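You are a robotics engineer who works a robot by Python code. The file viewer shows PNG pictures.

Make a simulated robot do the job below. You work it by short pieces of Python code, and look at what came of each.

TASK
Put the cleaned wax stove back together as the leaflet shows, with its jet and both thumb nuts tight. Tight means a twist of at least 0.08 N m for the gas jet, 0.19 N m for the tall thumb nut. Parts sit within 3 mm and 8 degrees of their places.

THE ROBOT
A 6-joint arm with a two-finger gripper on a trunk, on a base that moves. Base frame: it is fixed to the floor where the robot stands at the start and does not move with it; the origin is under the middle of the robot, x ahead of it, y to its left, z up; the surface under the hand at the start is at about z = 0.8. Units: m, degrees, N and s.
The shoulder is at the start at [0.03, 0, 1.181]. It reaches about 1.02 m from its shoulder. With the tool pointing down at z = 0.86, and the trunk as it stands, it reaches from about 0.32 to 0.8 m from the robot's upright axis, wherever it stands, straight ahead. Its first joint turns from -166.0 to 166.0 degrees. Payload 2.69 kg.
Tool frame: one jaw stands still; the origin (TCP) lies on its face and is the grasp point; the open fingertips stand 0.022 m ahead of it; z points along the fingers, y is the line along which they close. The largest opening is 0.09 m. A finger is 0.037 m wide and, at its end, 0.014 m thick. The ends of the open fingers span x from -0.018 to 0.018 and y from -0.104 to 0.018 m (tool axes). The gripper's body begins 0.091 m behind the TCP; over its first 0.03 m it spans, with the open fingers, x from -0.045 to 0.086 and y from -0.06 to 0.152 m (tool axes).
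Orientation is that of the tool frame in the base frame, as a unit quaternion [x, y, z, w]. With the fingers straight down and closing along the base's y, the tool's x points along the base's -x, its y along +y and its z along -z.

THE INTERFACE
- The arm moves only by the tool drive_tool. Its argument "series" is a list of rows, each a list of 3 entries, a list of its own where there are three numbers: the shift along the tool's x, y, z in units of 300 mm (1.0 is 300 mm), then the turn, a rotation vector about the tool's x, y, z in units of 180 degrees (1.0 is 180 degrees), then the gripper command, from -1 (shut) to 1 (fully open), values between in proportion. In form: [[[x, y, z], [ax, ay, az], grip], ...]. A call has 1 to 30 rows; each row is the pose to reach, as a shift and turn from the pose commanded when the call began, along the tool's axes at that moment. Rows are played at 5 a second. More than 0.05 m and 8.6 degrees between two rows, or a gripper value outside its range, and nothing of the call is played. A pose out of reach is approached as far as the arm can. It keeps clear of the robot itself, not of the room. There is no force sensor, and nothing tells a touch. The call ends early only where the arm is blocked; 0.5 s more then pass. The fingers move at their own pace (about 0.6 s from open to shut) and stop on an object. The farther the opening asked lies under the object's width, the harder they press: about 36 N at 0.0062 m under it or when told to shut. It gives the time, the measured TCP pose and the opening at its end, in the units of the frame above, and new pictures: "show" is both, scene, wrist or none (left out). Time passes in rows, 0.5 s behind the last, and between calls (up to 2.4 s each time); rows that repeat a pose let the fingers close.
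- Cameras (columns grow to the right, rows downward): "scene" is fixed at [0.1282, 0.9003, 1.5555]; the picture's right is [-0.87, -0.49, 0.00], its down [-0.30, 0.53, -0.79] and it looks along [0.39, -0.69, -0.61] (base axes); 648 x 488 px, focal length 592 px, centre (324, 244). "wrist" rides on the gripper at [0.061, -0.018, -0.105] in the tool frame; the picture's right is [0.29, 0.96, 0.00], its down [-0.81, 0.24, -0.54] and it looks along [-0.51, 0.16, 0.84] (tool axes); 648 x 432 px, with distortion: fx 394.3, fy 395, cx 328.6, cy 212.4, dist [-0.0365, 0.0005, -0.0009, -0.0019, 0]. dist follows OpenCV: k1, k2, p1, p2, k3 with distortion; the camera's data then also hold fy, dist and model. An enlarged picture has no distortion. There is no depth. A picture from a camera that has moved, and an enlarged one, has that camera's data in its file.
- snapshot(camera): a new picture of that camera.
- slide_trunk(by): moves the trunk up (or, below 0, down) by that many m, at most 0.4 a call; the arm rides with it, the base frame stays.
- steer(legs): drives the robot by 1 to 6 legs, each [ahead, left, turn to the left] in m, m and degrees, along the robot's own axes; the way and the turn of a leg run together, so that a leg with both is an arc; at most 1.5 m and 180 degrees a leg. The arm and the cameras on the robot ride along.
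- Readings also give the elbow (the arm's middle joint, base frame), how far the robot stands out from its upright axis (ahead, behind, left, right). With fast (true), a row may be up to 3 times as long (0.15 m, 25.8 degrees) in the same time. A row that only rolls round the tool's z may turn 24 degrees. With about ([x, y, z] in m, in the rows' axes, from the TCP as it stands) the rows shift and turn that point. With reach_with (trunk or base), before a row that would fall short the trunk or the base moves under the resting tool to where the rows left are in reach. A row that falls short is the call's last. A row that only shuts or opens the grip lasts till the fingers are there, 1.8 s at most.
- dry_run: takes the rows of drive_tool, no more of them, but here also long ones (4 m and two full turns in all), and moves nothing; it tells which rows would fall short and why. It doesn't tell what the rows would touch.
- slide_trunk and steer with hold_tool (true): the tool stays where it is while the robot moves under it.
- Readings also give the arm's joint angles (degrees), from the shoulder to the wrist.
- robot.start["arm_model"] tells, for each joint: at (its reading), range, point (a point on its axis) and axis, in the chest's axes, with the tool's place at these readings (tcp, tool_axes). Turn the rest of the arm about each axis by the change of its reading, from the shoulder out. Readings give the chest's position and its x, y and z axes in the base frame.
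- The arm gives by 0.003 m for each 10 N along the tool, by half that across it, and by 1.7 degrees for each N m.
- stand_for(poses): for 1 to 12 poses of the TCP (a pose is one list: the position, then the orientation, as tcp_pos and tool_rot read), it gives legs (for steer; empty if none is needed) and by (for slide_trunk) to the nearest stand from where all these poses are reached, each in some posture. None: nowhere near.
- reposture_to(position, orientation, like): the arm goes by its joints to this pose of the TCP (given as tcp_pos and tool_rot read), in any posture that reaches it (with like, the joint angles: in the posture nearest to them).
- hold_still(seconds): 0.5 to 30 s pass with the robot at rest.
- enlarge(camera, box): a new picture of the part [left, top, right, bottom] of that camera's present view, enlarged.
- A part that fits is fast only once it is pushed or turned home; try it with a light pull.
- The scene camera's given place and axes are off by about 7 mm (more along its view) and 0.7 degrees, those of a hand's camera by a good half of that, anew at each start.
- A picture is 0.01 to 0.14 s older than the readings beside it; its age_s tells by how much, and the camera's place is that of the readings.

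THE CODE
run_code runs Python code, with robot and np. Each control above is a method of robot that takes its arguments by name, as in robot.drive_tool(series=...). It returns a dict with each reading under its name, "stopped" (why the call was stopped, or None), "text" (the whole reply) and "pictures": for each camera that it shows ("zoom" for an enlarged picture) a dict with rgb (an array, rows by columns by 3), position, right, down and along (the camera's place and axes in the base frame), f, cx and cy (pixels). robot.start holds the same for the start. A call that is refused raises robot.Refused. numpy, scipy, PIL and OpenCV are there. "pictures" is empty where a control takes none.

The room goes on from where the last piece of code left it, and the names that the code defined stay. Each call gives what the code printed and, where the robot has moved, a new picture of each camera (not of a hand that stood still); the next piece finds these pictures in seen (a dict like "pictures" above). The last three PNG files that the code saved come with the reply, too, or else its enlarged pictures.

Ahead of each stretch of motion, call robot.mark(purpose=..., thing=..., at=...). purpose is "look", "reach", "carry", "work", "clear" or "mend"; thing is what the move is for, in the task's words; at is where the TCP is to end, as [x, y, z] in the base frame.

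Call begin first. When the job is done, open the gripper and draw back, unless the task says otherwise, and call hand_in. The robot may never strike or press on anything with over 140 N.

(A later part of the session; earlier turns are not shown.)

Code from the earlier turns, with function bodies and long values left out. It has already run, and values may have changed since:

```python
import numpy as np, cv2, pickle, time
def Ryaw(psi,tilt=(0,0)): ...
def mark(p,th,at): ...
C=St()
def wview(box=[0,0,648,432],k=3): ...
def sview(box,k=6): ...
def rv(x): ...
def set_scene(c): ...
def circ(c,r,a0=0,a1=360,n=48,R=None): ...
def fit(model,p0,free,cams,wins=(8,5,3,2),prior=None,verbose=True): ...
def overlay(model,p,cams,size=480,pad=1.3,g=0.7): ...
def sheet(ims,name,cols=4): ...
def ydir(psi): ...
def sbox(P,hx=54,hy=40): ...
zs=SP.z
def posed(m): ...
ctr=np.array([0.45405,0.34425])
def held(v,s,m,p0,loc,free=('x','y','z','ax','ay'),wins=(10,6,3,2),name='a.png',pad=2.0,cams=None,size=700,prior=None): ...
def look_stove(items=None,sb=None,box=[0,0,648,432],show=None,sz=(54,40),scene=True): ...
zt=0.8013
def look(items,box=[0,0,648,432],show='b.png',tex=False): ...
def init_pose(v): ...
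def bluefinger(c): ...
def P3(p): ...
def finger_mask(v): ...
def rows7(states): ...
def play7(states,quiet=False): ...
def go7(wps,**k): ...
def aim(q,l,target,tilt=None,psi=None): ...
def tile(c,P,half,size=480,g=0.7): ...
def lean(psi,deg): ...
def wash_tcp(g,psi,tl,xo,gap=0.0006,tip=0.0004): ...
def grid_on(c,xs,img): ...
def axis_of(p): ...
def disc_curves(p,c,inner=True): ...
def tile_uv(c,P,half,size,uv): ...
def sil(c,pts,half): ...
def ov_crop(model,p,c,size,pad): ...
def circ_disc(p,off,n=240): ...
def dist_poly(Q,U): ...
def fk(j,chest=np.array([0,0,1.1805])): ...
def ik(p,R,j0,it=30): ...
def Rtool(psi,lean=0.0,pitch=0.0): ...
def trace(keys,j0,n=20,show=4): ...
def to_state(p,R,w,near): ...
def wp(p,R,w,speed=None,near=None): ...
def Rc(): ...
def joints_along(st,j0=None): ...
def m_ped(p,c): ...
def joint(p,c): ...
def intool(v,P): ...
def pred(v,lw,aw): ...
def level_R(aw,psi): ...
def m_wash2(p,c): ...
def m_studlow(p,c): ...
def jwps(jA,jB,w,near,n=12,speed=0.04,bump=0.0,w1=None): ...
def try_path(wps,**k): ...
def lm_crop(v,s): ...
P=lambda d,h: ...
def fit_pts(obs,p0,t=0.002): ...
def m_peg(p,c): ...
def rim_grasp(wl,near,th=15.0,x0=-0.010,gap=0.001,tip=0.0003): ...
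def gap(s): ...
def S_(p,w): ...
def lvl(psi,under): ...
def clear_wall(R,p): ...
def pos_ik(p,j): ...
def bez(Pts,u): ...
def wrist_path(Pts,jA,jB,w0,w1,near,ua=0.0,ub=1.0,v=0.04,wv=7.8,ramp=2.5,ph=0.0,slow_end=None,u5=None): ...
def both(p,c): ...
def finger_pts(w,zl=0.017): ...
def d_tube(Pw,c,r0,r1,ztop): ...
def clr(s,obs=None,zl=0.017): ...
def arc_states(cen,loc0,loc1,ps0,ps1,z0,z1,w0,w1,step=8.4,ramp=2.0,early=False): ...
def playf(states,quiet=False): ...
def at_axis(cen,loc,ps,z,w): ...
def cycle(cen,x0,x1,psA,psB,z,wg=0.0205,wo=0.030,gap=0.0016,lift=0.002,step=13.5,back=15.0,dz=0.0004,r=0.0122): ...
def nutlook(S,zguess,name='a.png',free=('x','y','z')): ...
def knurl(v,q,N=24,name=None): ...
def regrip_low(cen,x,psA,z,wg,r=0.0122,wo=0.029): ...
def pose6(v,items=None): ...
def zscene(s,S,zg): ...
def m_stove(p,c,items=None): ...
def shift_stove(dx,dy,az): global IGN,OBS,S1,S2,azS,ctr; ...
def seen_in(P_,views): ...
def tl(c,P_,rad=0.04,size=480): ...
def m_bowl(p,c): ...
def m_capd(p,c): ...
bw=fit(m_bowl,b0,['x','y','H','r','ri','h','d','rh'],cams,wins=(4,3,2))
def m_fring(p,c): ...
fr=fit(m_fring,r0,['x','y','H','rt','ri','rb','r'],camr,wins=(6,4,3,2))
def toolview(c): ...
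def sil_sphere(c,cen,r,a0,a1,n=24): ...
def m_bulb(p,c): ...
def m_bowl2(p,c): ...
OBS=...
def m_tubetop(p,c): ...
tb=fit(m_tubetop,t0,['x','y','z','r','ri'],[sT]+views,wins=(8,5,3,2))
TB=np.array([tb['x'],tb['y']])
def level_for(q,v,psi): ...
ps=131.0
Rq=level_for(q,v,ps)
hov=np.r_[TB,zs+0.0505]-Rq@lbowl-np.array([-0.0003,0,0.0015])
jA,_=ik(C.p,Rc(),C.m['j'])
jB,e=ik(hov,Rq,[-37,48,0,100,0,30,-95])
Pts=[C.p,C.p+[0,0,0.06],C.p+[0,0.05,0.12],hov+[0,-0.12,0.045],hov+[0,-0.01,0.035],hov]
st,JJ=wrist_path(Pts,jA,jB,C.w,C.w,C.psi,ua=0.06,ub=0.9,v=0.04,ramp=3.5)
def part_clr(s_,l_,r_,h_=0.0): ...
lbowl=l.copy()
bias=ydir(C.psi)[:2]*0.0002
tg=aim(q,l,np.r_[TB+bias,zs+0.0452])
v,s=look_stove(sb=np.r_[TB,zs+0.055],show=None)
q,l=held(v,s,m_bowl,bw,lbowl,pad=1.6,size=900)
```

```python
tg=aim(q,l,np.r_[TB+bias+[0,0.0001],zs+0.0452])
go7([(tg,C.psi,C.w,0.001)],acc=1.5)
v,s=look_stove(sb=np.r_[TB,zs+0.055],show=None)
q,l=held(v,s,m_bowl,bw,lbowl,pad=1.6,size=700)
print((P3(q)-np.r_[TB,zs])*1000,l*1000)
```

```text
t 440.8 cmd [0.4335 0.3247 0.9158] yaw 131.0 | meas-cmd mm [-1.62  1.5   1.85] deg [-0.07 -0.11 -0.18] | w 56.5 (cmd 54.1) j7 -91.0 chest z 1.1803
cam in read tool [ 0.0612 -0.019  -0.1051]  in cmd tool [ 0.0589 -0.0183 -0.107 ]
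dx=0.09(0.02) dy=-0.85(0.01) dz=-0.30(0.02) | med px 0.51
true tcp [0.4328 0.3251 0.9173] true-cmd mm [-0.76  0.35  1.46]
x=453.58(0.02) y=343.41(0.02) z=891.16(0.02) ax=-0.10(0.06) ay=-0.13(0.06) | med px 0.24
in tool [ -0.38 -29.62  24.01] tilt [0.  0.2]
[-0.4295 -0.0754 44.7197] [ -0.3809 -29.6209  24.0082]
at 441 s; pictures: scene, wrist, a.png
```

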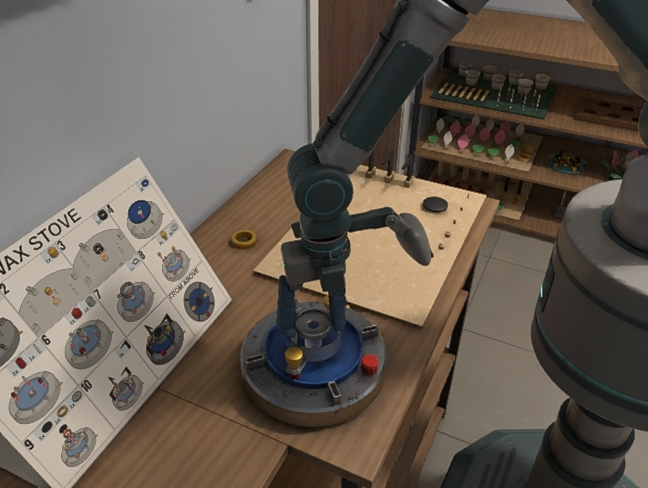

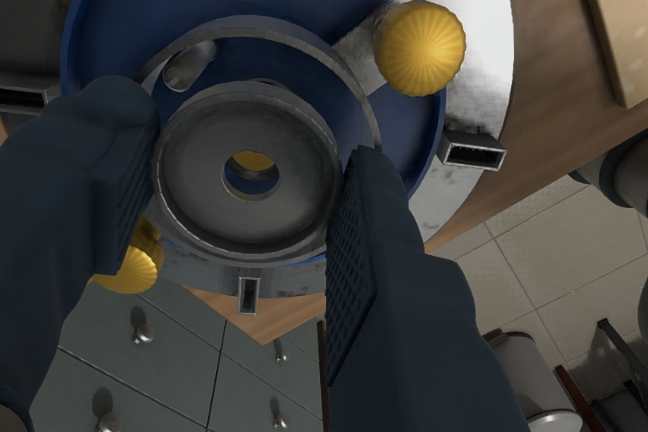

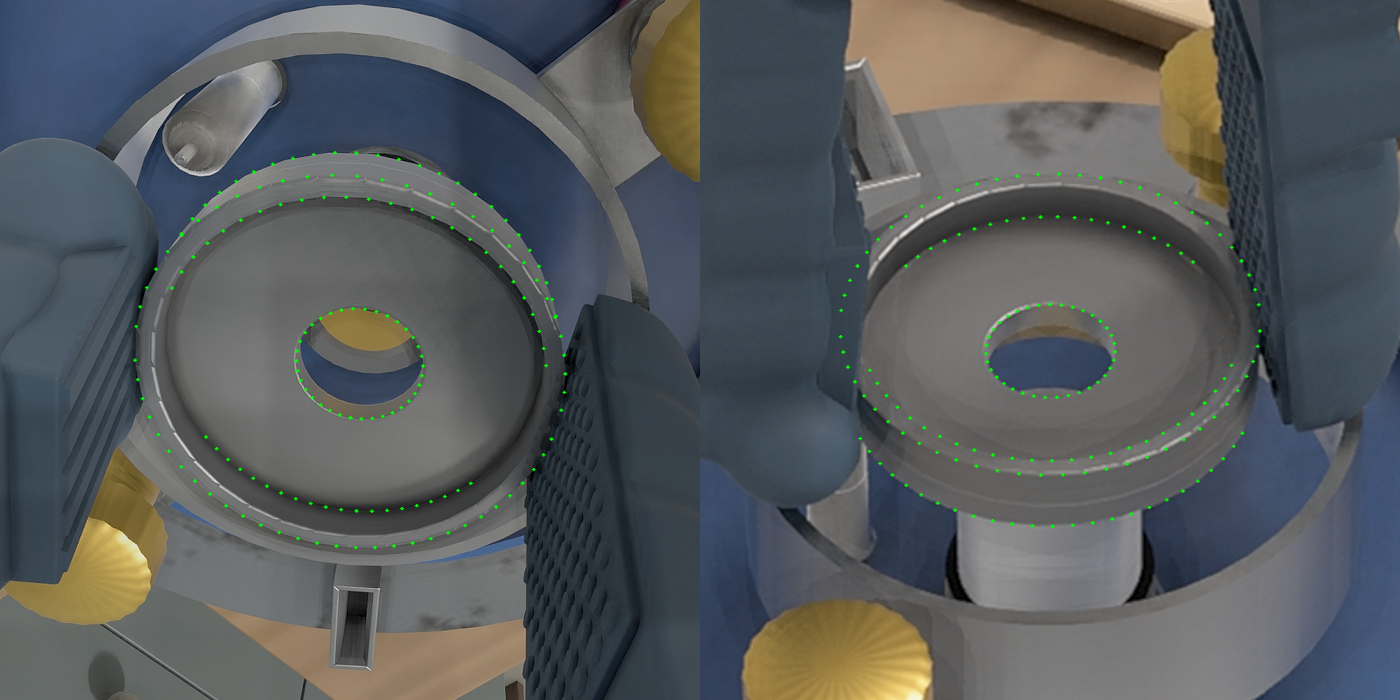

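```python
mark('carry','burner bowl',C.p)
play7([S_(C.p,0.064)])
v,s=look_stove(sb=np.r_[TB,zs+0.045],show=None)
s.occ=bluefinger(s)
qb=fit(posed(m_bowl),dict(bw,x=TB[0],y=TB[1],z=zs+0.028,ax=0,ay=0,az=0),['x','y','z','ax','ay'],[v,s],wins=(10,6,3,2))
print((P3(qb)-np.r_[TB,zs])*1000)
sheet(overlay(posed(m_bowl),qb,[v,s],size=900,pad=1.7),'a.png')
```

```text
t 441.7 cmd [0.4335 0.3247 0.9158] yaw 131.0 | meas-cmd mm [-0.52  1.2   0.75] deg [-0.13  0.05 -0.23] | w 63.7 (cmd 64.0) j7 -91.1 chest z 1.1803
cam in read tool [ 0.0606 -0.0172 -0.107 ]  in cmd tool [ 0.0594 -0.0175 -0.1078]
dx=0.25(0.01) dy=-0.83(0.01) dz=0.04(0.02) | med px 0.48
true tcp [0.4332 0.3246 0.9175] true-cmd mm [-0.34 -0.07  1.68]
x=452.70(0.03) y=342.65(0.02) z=874.16(0.02) ax=0.09(0.07) ay=-0.04(0.09) | med px 0.48
[-1.3086 -0.8401 27.7254]
at 442 s; pictures: scene, wrist, a.png
```

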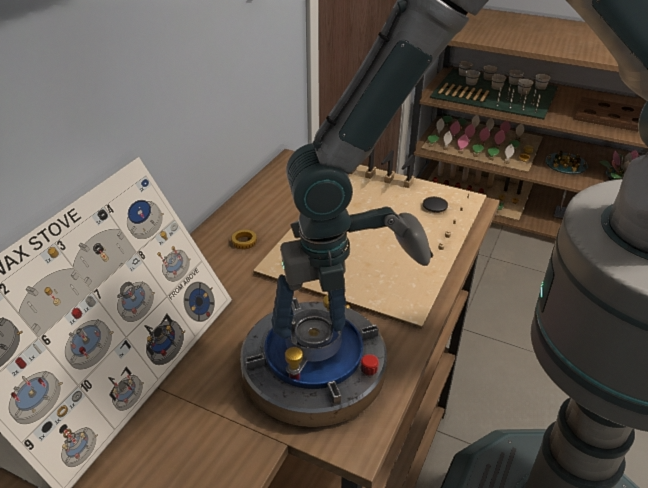

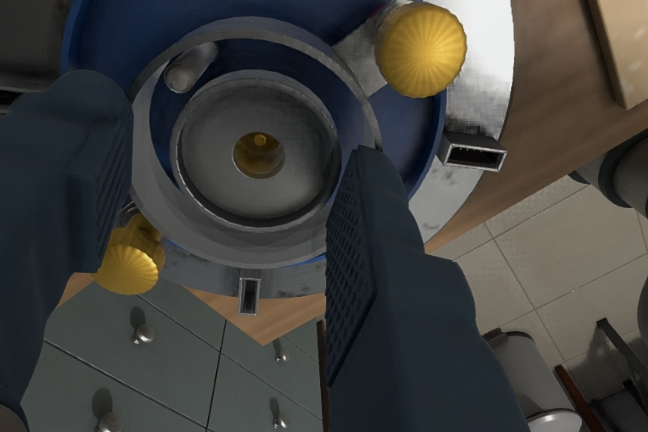

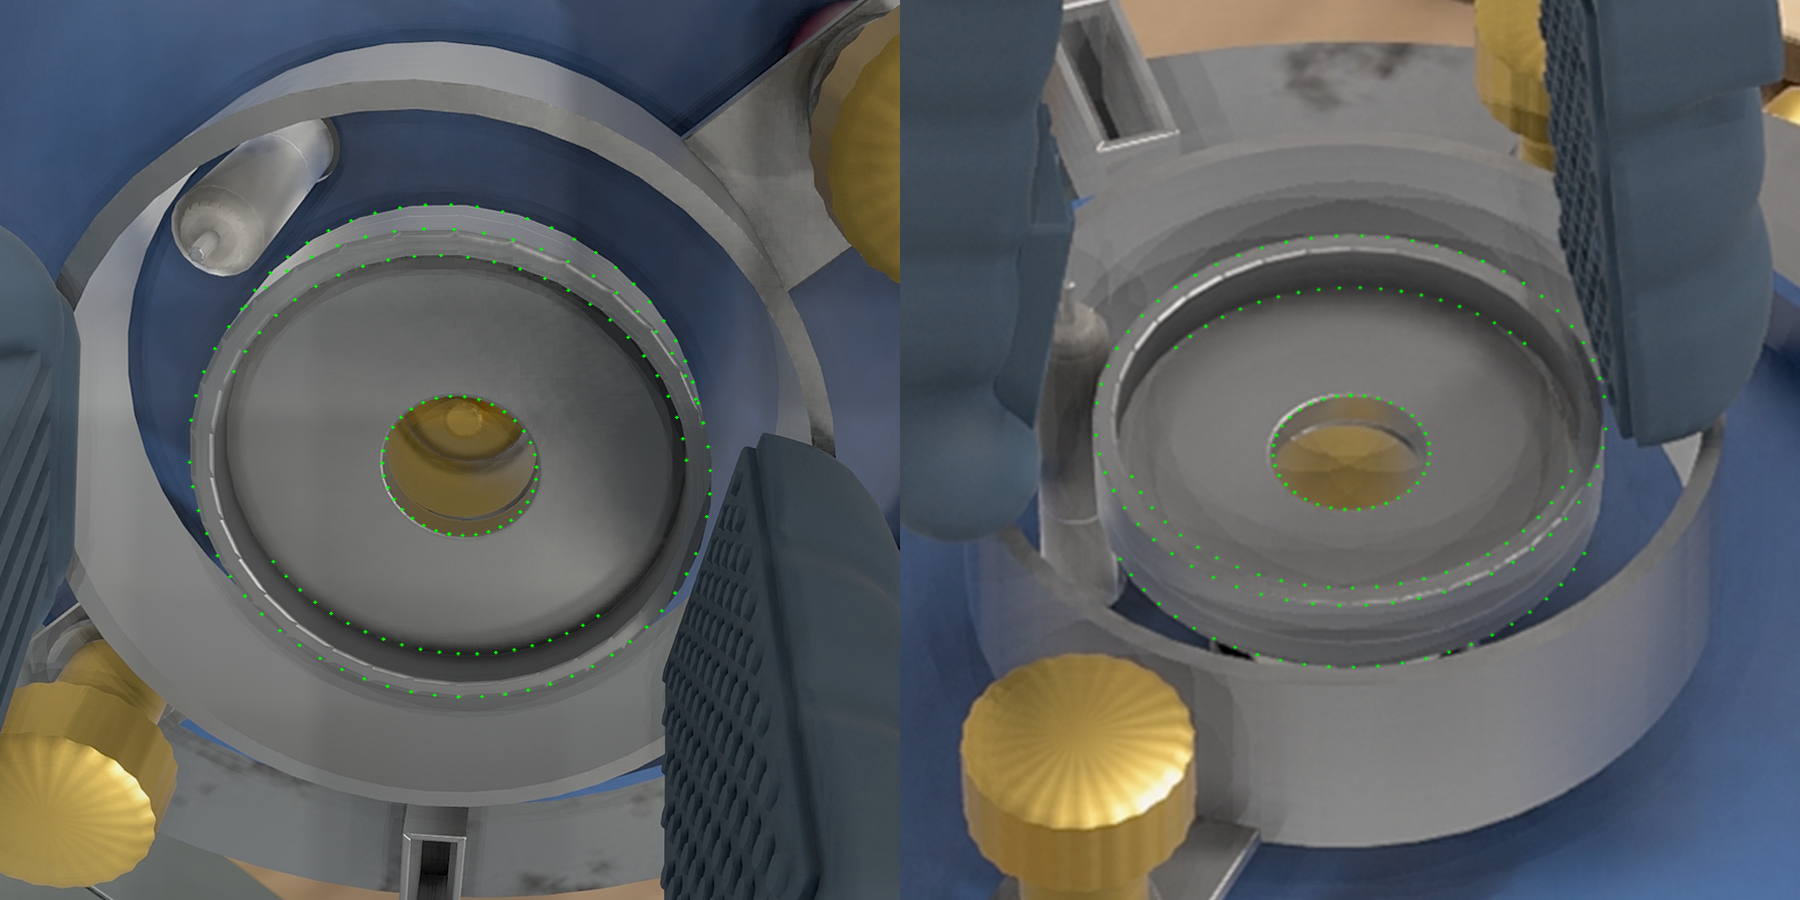

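```python
BC=np.array([qb['x'],qb['y']])
psr=128.0; Rr=Rtool(psr,5.0); rtop=np.array([fr['x'],fr['y'],zt+fr['H']])
lr=np.array([0.0,-0.0259-0.003,0.0078])
hov=rtop-Rr@lr+[0,0,0.022]-np.array([-0.001,0,0.001])
jA,_=ik(C.p,Rc(),C.m['j']); jB,e=ik(hov,Rr,[-9,70,0,55,0,55,-120]); print(jB.round(),e)
Pts=[C.p,C.p+[0,0,0.05],C.p+[0.06,-0.06,0.04],hov+[-0.09,0.06,0.08],hov+[0,0,0.06],hov]
st,JJ=wrist_path(Pts,jA,jB,C.w,0.062,C.psi,ua=0.1,ub=0.9,v=0.045,ramp=3.5)
print(len(st),robot.dry_run(series=rows7(st[:30]))['text'][:100])
for s_ in st[:7]: print(s_[:3].round(3),round(s_[3]),s_[5:].round(0),np.round(clr(s_+[0,0,0.0016,0,0,0,0],zl=0.0155),1))
mark('reach','flame ring',hov)
play7(st)
v=look([(m_fring,fr)]); Vr=v
print(intool(v,rtop)*1000)
```

```text
[  -9.   72.    0.   55.   -3.   58. -117.] 1.8517208429936582e-06
13 every row is in reach
[0.434 0.324 0.924] 131 [-3.  3.] [8.3 9.6]
[0.444 0.315 0.939] 130 [-2.  2.] [17.7 25.7]
[0.468 0.294 0.947] 130 [-2.  2.] [24.5 34.9]
[0.5   0.267 0.947] 129 [-3.  3.] [28.3 55.5]
[0.533 0.241 0.943] 128 [-3.  4.] [56.4 88.2]
[0.566 0.216 0.937] 128 [-3.  4.] [ 94.2 125.8]
[0.599 0.191 0.929] 127 [-3.  5.] [134.  164.9]
t 444.8 cmd [0.7241 0.1021 0.8468] yaw 128.0 | meas-cmd mm [-0.5   0.71  2.01] deg [-0.2   0.08 -0.15] | w 62.8 (cmd 62.0) j7 -116.8 chest z 1.1813
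cam in read tool [ 0.061  -0.0181 -0.1053]  in cmd tool [ 0.06   -0.0181 -0.1074]
dx=-0.73(0.02) dy=-1.23(0.02) dz=0.11(0.05) | med px 0.23
true tcp [0.723  0.1015 0.8489] true-cmd mm [-1.05 -0.6   2.08]
[ -0.5235 -31.3427  30.7268]
at 445 s; pictures: scene, wrist, b.png
```

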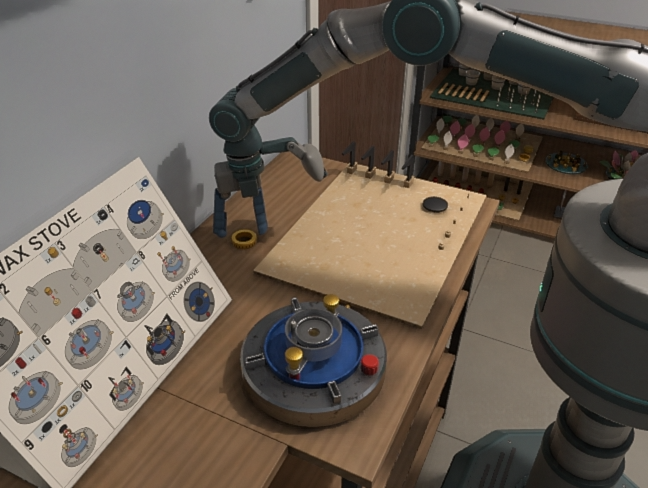

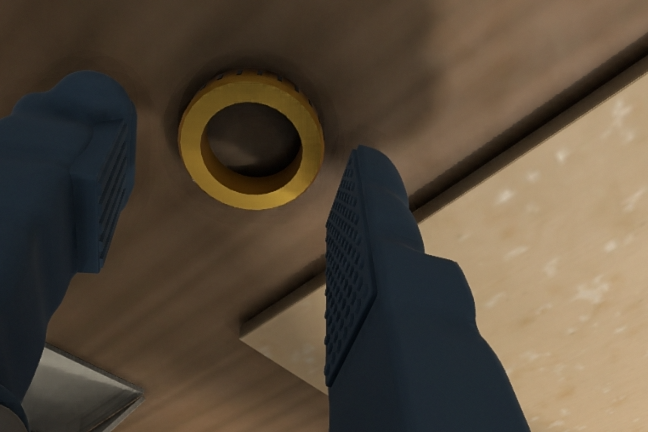

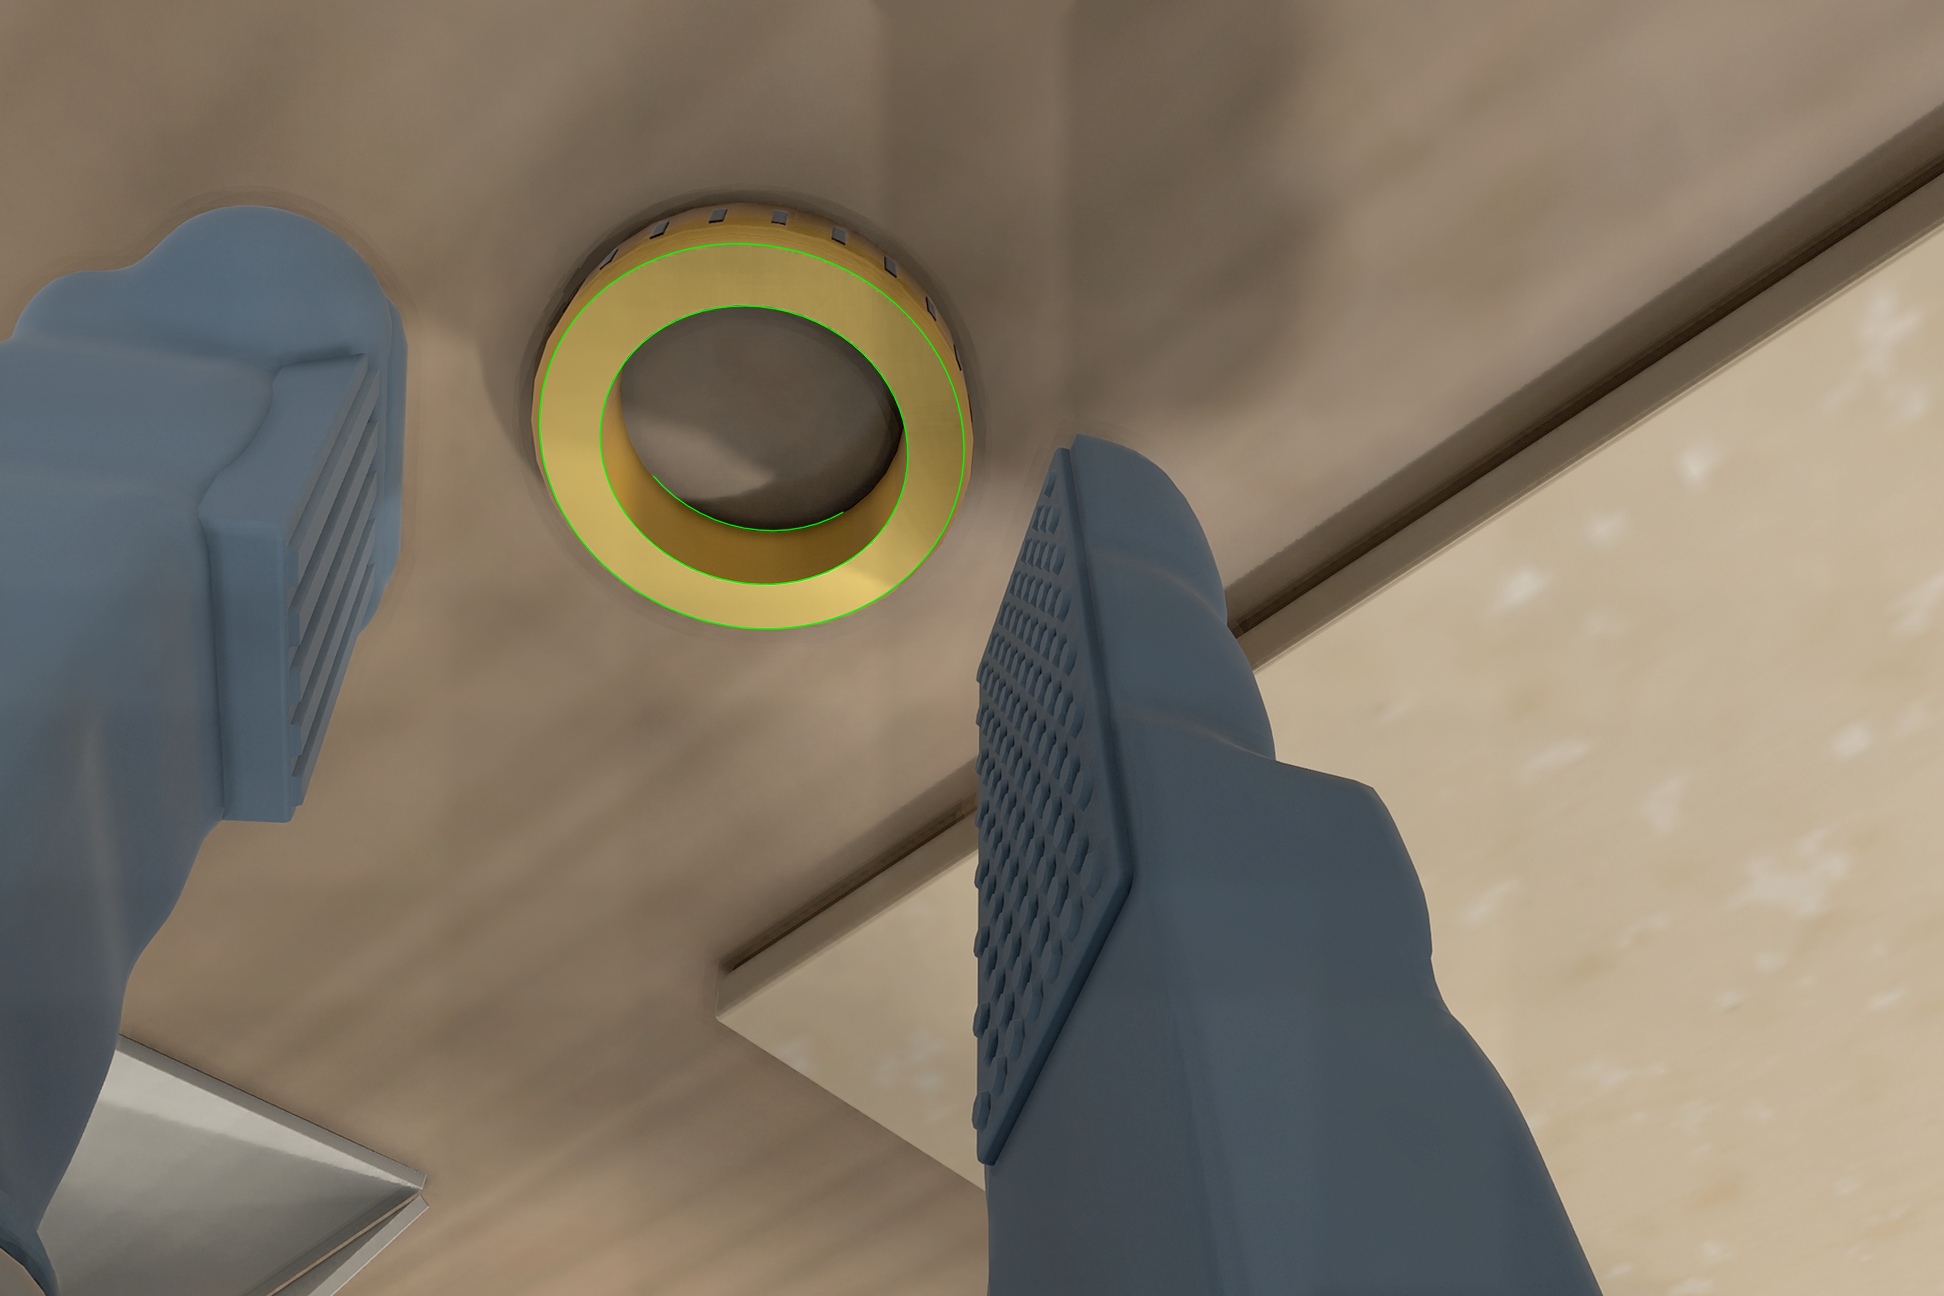

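```python
lr=np.array([0.0,-0.0258-0.0010,0.0073])
tg=rtop-v.T[1]@lr-C.err
mark('reach','flame ring',tg)
go7([(tg+[0,0,0.010]+ydir(C.psi)*0.001,C.psi,0.060,0.007),(tg,C.psi,0.058,0.004)],acc=2)
v=look([(m_fring,fr)],show=None)
print(intool(v,rtop)*1000)
sR=set_scene(sview(sbox(rtop,36,27)))
sheet([overlay(m_fring,fr,[v],size=900,pad=1.6)[0],overlay(m_fring,fr,[sR],size=900,pad=2)[0]],'a.png')
```

```text
t 446.3 cmd [0.7257 0.104  0.823 ] yaw 128.0 | meas-cmd mm [-0.12 -0.31  1.55] deg [-0.14  0.18 -0.  ] | w 58.7 (cmd 58.0) j7 -116.6 chest z 1.1813
cam in read tool [ 0.0599 -0.0189 -0.1046]  in cmd tool [ 0.0601 -0.0188 -0.106 ]
dx=-0.38(0.01) dy=-0.86(0.02) dz=0.22(0.03) | med px 0.25
true tcp [0.7252 0.1035 0.8247] true-cmd mm [-0.56 -0.54  1.62]
[ -0.2334 -26.369    6.7523]
at 446 s; pictures: scene, wrist, a.png
```

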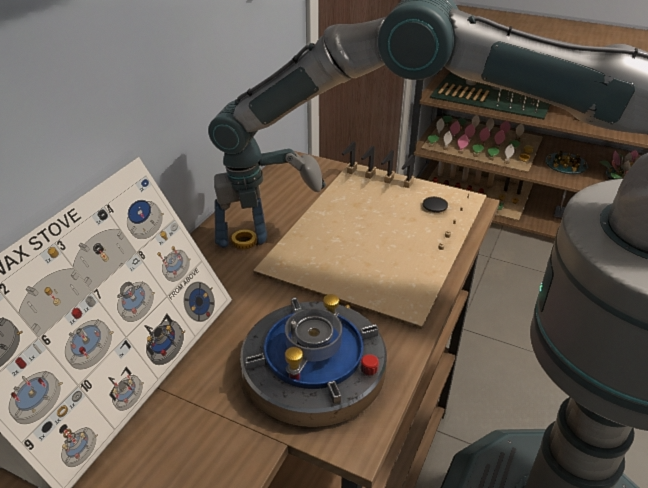

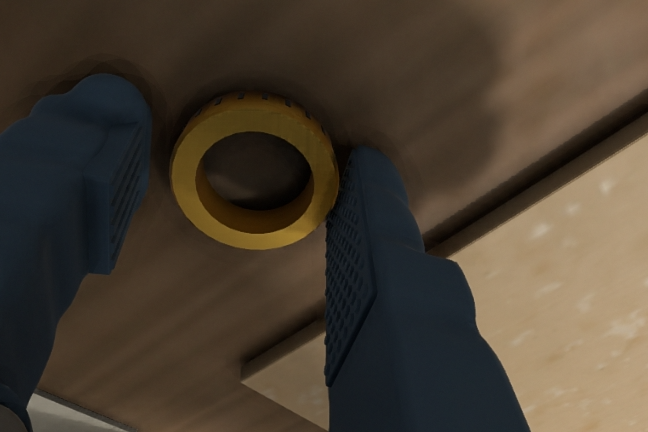

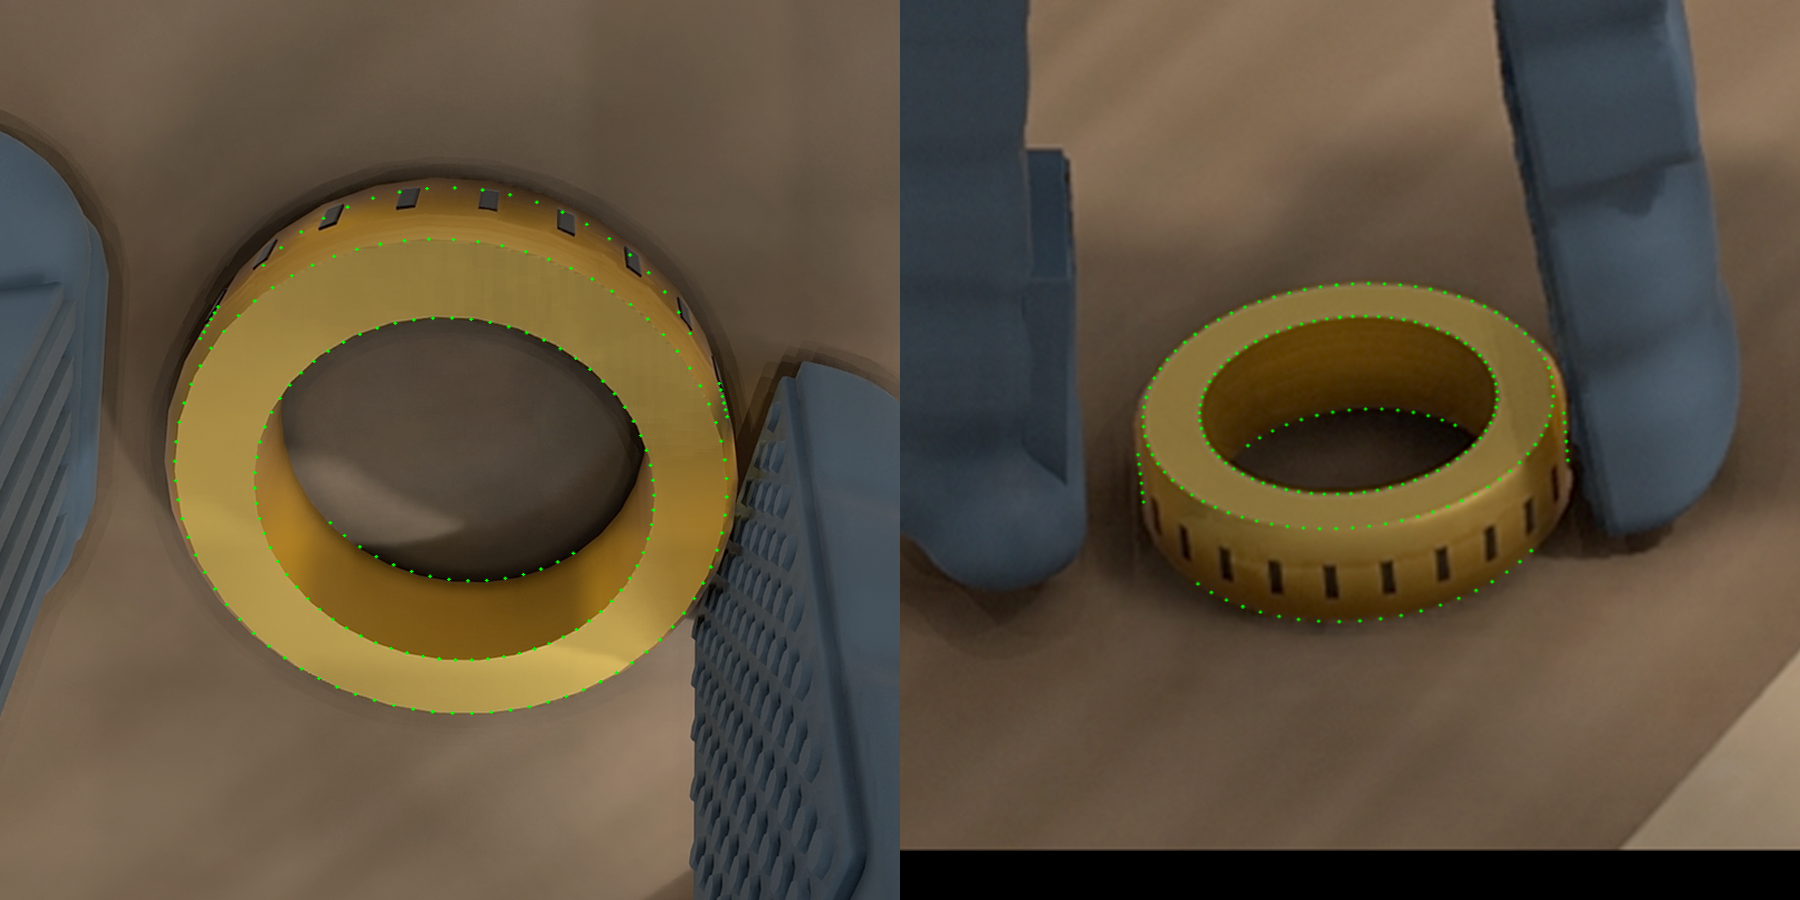

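```python
tg=C.p.copy()
play7([S_(tg,0.0545),S_(tg,0.0513),S_(tg,0.0481),S_(tg,0.0481)])
v=wview(); init_pose(v); v.occ=finger_mask(v)
q=fit(m_fring,fr,['x','y','z'],[v],wins=(24,16,8,4,2))
q=fit(posed(m_fring),dict(q,ax=0,ay=0,az=0),['x','y','z','ax','ay'],[v],wins=(10,6,4,2))
lring=intool(v,P3(q)); print(lring*1000)
sheet([tile(v,rtop,420,700),overlay(posed(m_fring),q,[v],size=700,pad=1.5)[0]],'a.png')
ps=131.0; Rq=level_for(dict(q,ax=0,ay=0),v,ps); print(to_state(C.p,Rq,0,ps)[3:])
hov=np.r_[BC,zs+0.0540]-Rq@lring-np.array([-0.0004,0,0.0016])
jA,_=ik(C.p,Rc(),C.m['j']); jB,e=ik(hov,Rq,[-37,48,0,100,0,30,-95])
Pts=[C.p,C.p+[0,0,0.06],C.p+[-0.06,0.03,0.13],hov+[0.10,-0.08,0.04],hov+[0.01,-0.01,0.035],hov]
st,JJ=wrist_path(Pts,jA,jB,C.w,C.w,C.psi,ua=0.06,ub=0.9,v=0.04,ramp=3.5)
print(len(st),robot.dry_run(series=rows7(st[:30]))['text'][:100])
for s_ in st: print(s_[:3].round(3),round(s_[3]),s_[5:].round(0),np.round(clr(s_),1),round(part_clr(s_,lring,0.026)))
```

```text
t 447.7 cmd [0.7257 0.104  0.823 ] yaw 128.0 | meas-cmd mm [ 0.28 -0.61  1.65] deg [-0.14 -0.08 -0.1 ] | w 50.8 (cmd 48.1) j7 -116.7 chest z 1.1813
cam in read tool [ 0.0611 -0.0177 -0.1061]  in cmd tool [ 0.0615 -0.0173 -0.1079]
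x=745.10(0.01) y=119.27(0.02) z=801.78(0.03) | med px 0.25
x=745.03(0.02) y=119.34(0.03) z=801.67(0.05) ax=0.12(0.08) ay=0.18(0.07) | med px 0.27
[ -0.5983 -26.6105  21.1977]
[131.       0.      -3.1899   3.6742]
15 every row is in reach
[0.725 0.104 0.83 ] 128 [-3.  4.] [284.8 308.5] 291
[0.722 0.106 0.847] 128 [-3.  4.] [280.7 304.6] 287
[0.71  0.113 0.871] 127 [-3.  3.] [266.5 291.9] 274
[0.688 0.128 0.896] 126 [-3.  3.] [240.2 267. ] 248
[0.663 0.146 0.914] 125 [-2.  3.] [209.6 237.3] 218
[0.636 0.166 0.927] 125 [-2.  3.] [176.8 205.9] 185
[0.608 0.187 0.937] 124 [-2.  3.] [143.6 172.9] 151
[0.58  0.209 0.944] 125 [-2.  3.] [109.9 139.3] 118
[0.552 0.231 0.948] 125 [-2.  3.] [ 77.1 106. ] 85
[0.523 0.254 0.95 ] 126 [-2.  3.] [46.9 74. ] 55
[0.495 0.276 0.949] 127 [-2.  3.] [27.5 45.4] 32
[0.467 0.299 0.945] 128 [-2.  3.] [21.  27.2] 21
[0.447 0.315 0.937] 129 [-2.  3.] [13.8 18.2] 16
[0.437 0.324 0.927] 131 [-3.  3.] [10.   7.8] 8
[0.435 0.326 0.922] 131 [-3.  4.] [5.6 2.2] 8
at 448 s; pictures: scene, wrist, a.png
```

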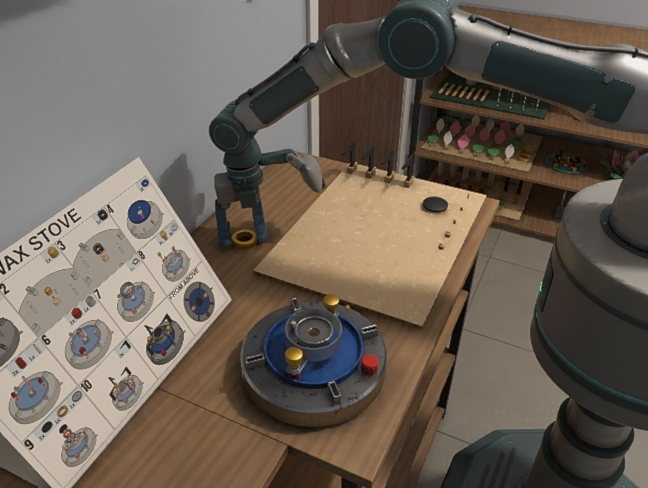

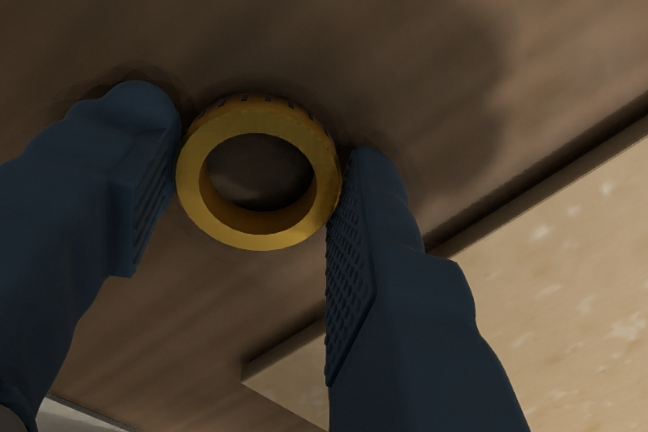

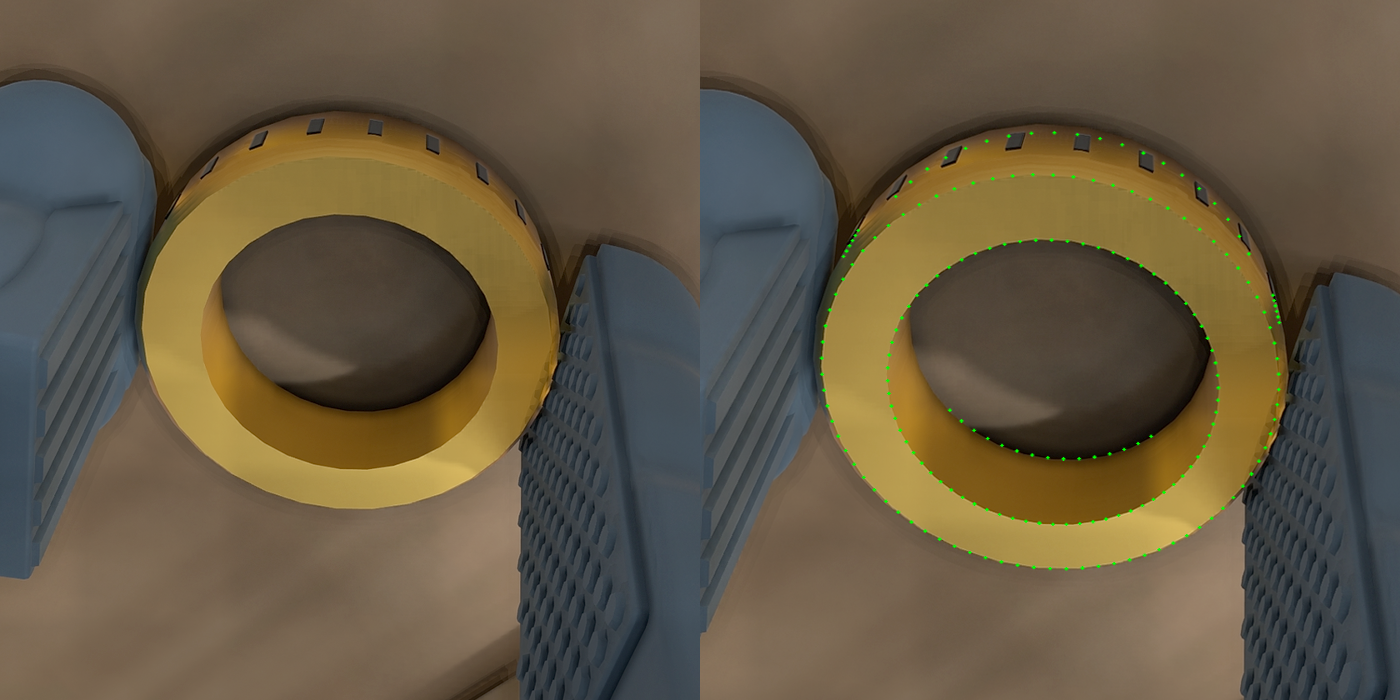

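```python
ps=137.0; Rq=level_for(dict(q,ax=0,ay=0),v,ps)
hov=np.r_[BC,zs+0.0535]-Rq@lring-np.array([-0.0004,0,0.0016])
jB,e=ik(hov,Rq,[-37,48,0,100,0,30,-95])
Pts=[C.p,C.p+[0,0,0.06],C.p+[-0.06,0.03,0.13],hov+[0.09,-0.07,0.05],hov+[0.005,-0.005,0.04],hov]
st,JJ=wrist_path(Pts,jA,jB,C.w,C.w,C.psi,ua=0.06,ub=0.9,v=0.04,ramp=4)
print(len(st),robot.dry_run(series=rows7(st[:30]))['text'][:100],[np.round(clr(s_+[0,0,0.0015,0,0.0027,0,0]),1) for s_ in st[-4:]])
mark('carry','flame ring',hov)
play7(st)
v,s=look_stove(sb=np.r_[BC,zs+0.06],show=None)
q,l=held(v,s,m_fring,fr,lring,pad=1.7,size=900)
print((P3(q)-np.r_[BC,zs])*1000,l*1000)
```

```text
15 every row is in reach [array([25.4, 31.4]), array([17. , 21.3]), array([11.3,  9.8]), array([6.5, 4.9])]
t 451.3 cmd [0.4367 0.3242 0.9217] yaw 137.0 | meas-cmd mm [-0.28  0.74  1.09] deg [-0.25  0.15  0.04] | w 50.8 (cmd 48.1) j7 -96.9 chest z 1.1809
cam in read tool [ 0.059  -0.0175 -0.1052]  in cmd tool [ 0.0582 -0.0183 -0.1063]
dx=-0.41(0.01) dy=-0.54(0.01) dz=-0.22(0.02) | med px 0.43
true tcp [0.4354 0.3245 0.9228] true-cmd mm [-1.26  0.38  1.12]
x=451.77(0.02) y=342.90(0.01) z=899.36(0.02) ax=-0.23(0.06) ay=0.48(0.06) | med px 0.24
in tool [ -0.57 -26.58  21.18] tilt [-0.5 -0.2]
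[-0.93    0.2559 52.9212] [ -0.5677 -26.5836  21.1837]
at 451 s; pictures: scene, wrist, a.png
```

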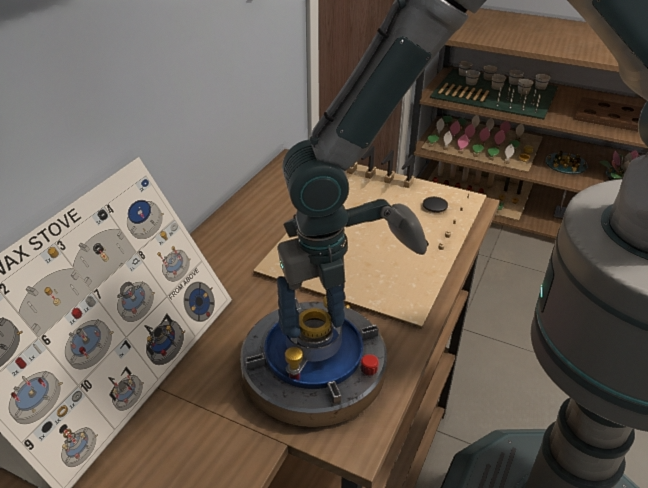

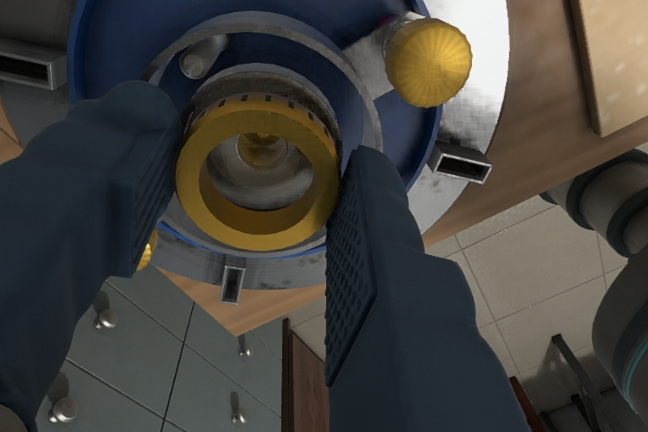

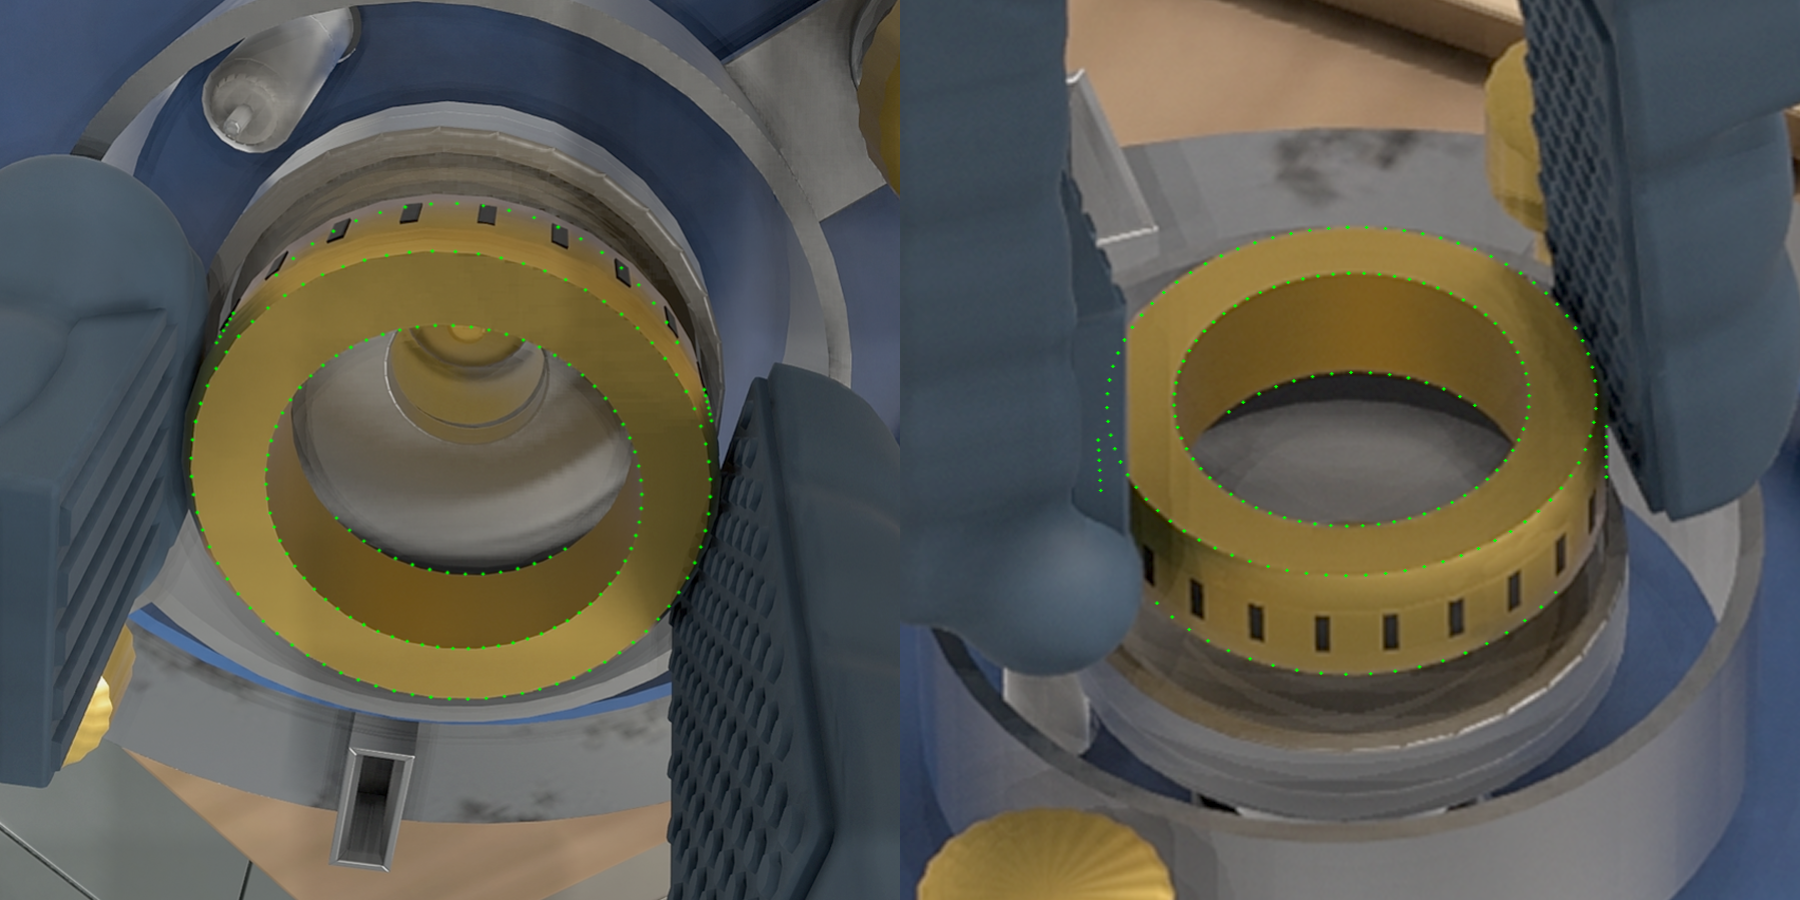

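```python
lring=l.copy()
tg=aim(q,l,np.r_[BC+[0.0001,0.0002],zs+0.0490])
mark('carry','flame ring',tg)
go7([(tg,C.psi,C.w,0.002)],acc=2)
v,s=look_stove(sb=np.r_[BC,zs+0.055],show=None)
q,l=held(v,s,m_fring,fr,lring,pad=1.7,size=700)
print((P3(q)-np.r_[BC,zs])*1000,l*1000)
```

```text
t 452.2 cmd [0.4377 0.3241 0.9178] yaw 137.0 | meas-cmd mm [-1.21  2.09  1.51] deg [-0.25  0.15  0.04] | w 50.8 (cmd 48.1) j7 -96.9 chest z 1.1809
cam in read tool [ 0.0607 -0.0164 -0.1044]  in cmd tool [ 0.0583 -0.0175 -0.106 ]
dx=0.33(0.01) dy=-1.48(0.01) dz=0.13(0.02) | med px 0.55
true tcp [0.4364 0.3243 0.9192] true-cmd mm [-1.34  0.21  1.46]
x=452.67(0.02) y=342.76(0.01) z=895.71(0.02) ax=-0.24(0.06) ay=0.53(0.06) | med px 0.41
in tool [ -0.63 -26.6   21.26] tilt [-0.5 -0.2]
[-0.0232  0.1069 49.2777] [ -0.628  -26.5966  21.2616]
at 452 s; pictures: scene, wrist, a.png
```

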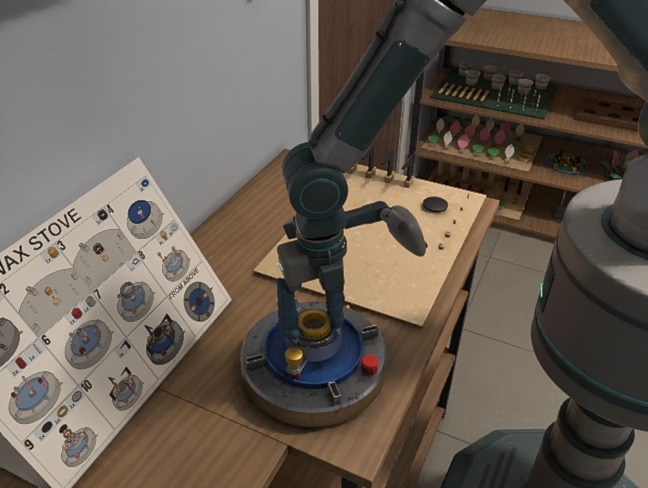

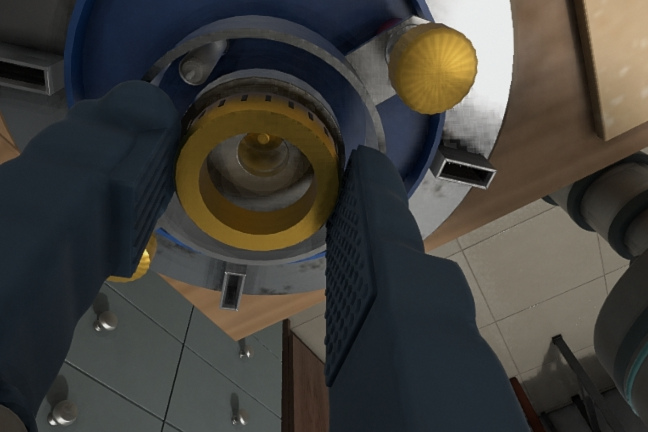

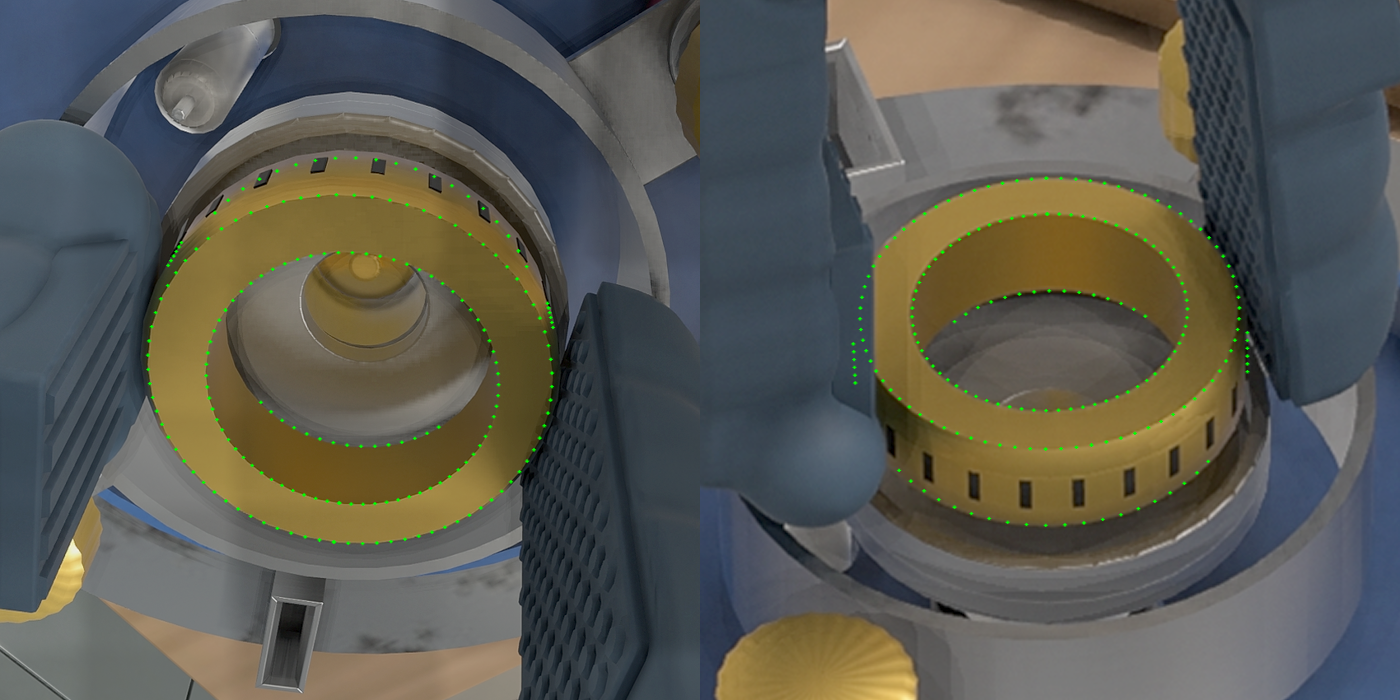

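```python
play7([S_(C.p,0.058)])
v,s=look_stove(sb=np.r_[BC,zs+0.047],show=None)
s.occ=bluefinger(s)
def m_fring2(p,c): return m_fring(p,c)[:3]
qr=fit(posed(m_fring2),dict(fr,x=BC[0],y=BC[1],z=zs+0.0397,ax=0,ay=0,az=0),['x','y','z','ax','ay'],[v,s],wins=(12,6,3,2))
print((P3(qr)-np.r_[ctr,zs])*1000)
sheet(overlay(posed(m_fring2),qr,[v,s],size=900,pad=1.9),'a.png')
```

```text
t 453.0 cmd [0.4377 0.3241 0.9178] yaw 137.0 | meas-cmd mm [-0.71  1.59  1.01] deg [-0.12 -0.15  0.04] | w 57.7 (cmd 58.0) j7 -96.8 chest z 1.1809
cam in read tool [ 0.0612 -0.0165 -0.106 ]  in cmd tool [ 0.0593 -0.0171 -0.1072]
dx=0.05(0.01) dy=-0.88(0.01) dz=-0.73(0.02) | med px 0.49
true tcp [0.437  0.324  0.9186] true-cmd mm [-0.73 -0.09  0.84]
x=453.22(0.02) y=343.14(0.02) z=885.69(0.02) ax=-0.10(0.07) ay=0.23(0.07) | med px 0.24
[-0.067  -0.4294 39.2537]
at 453 s; pictures: scene, wrist, a.png
```

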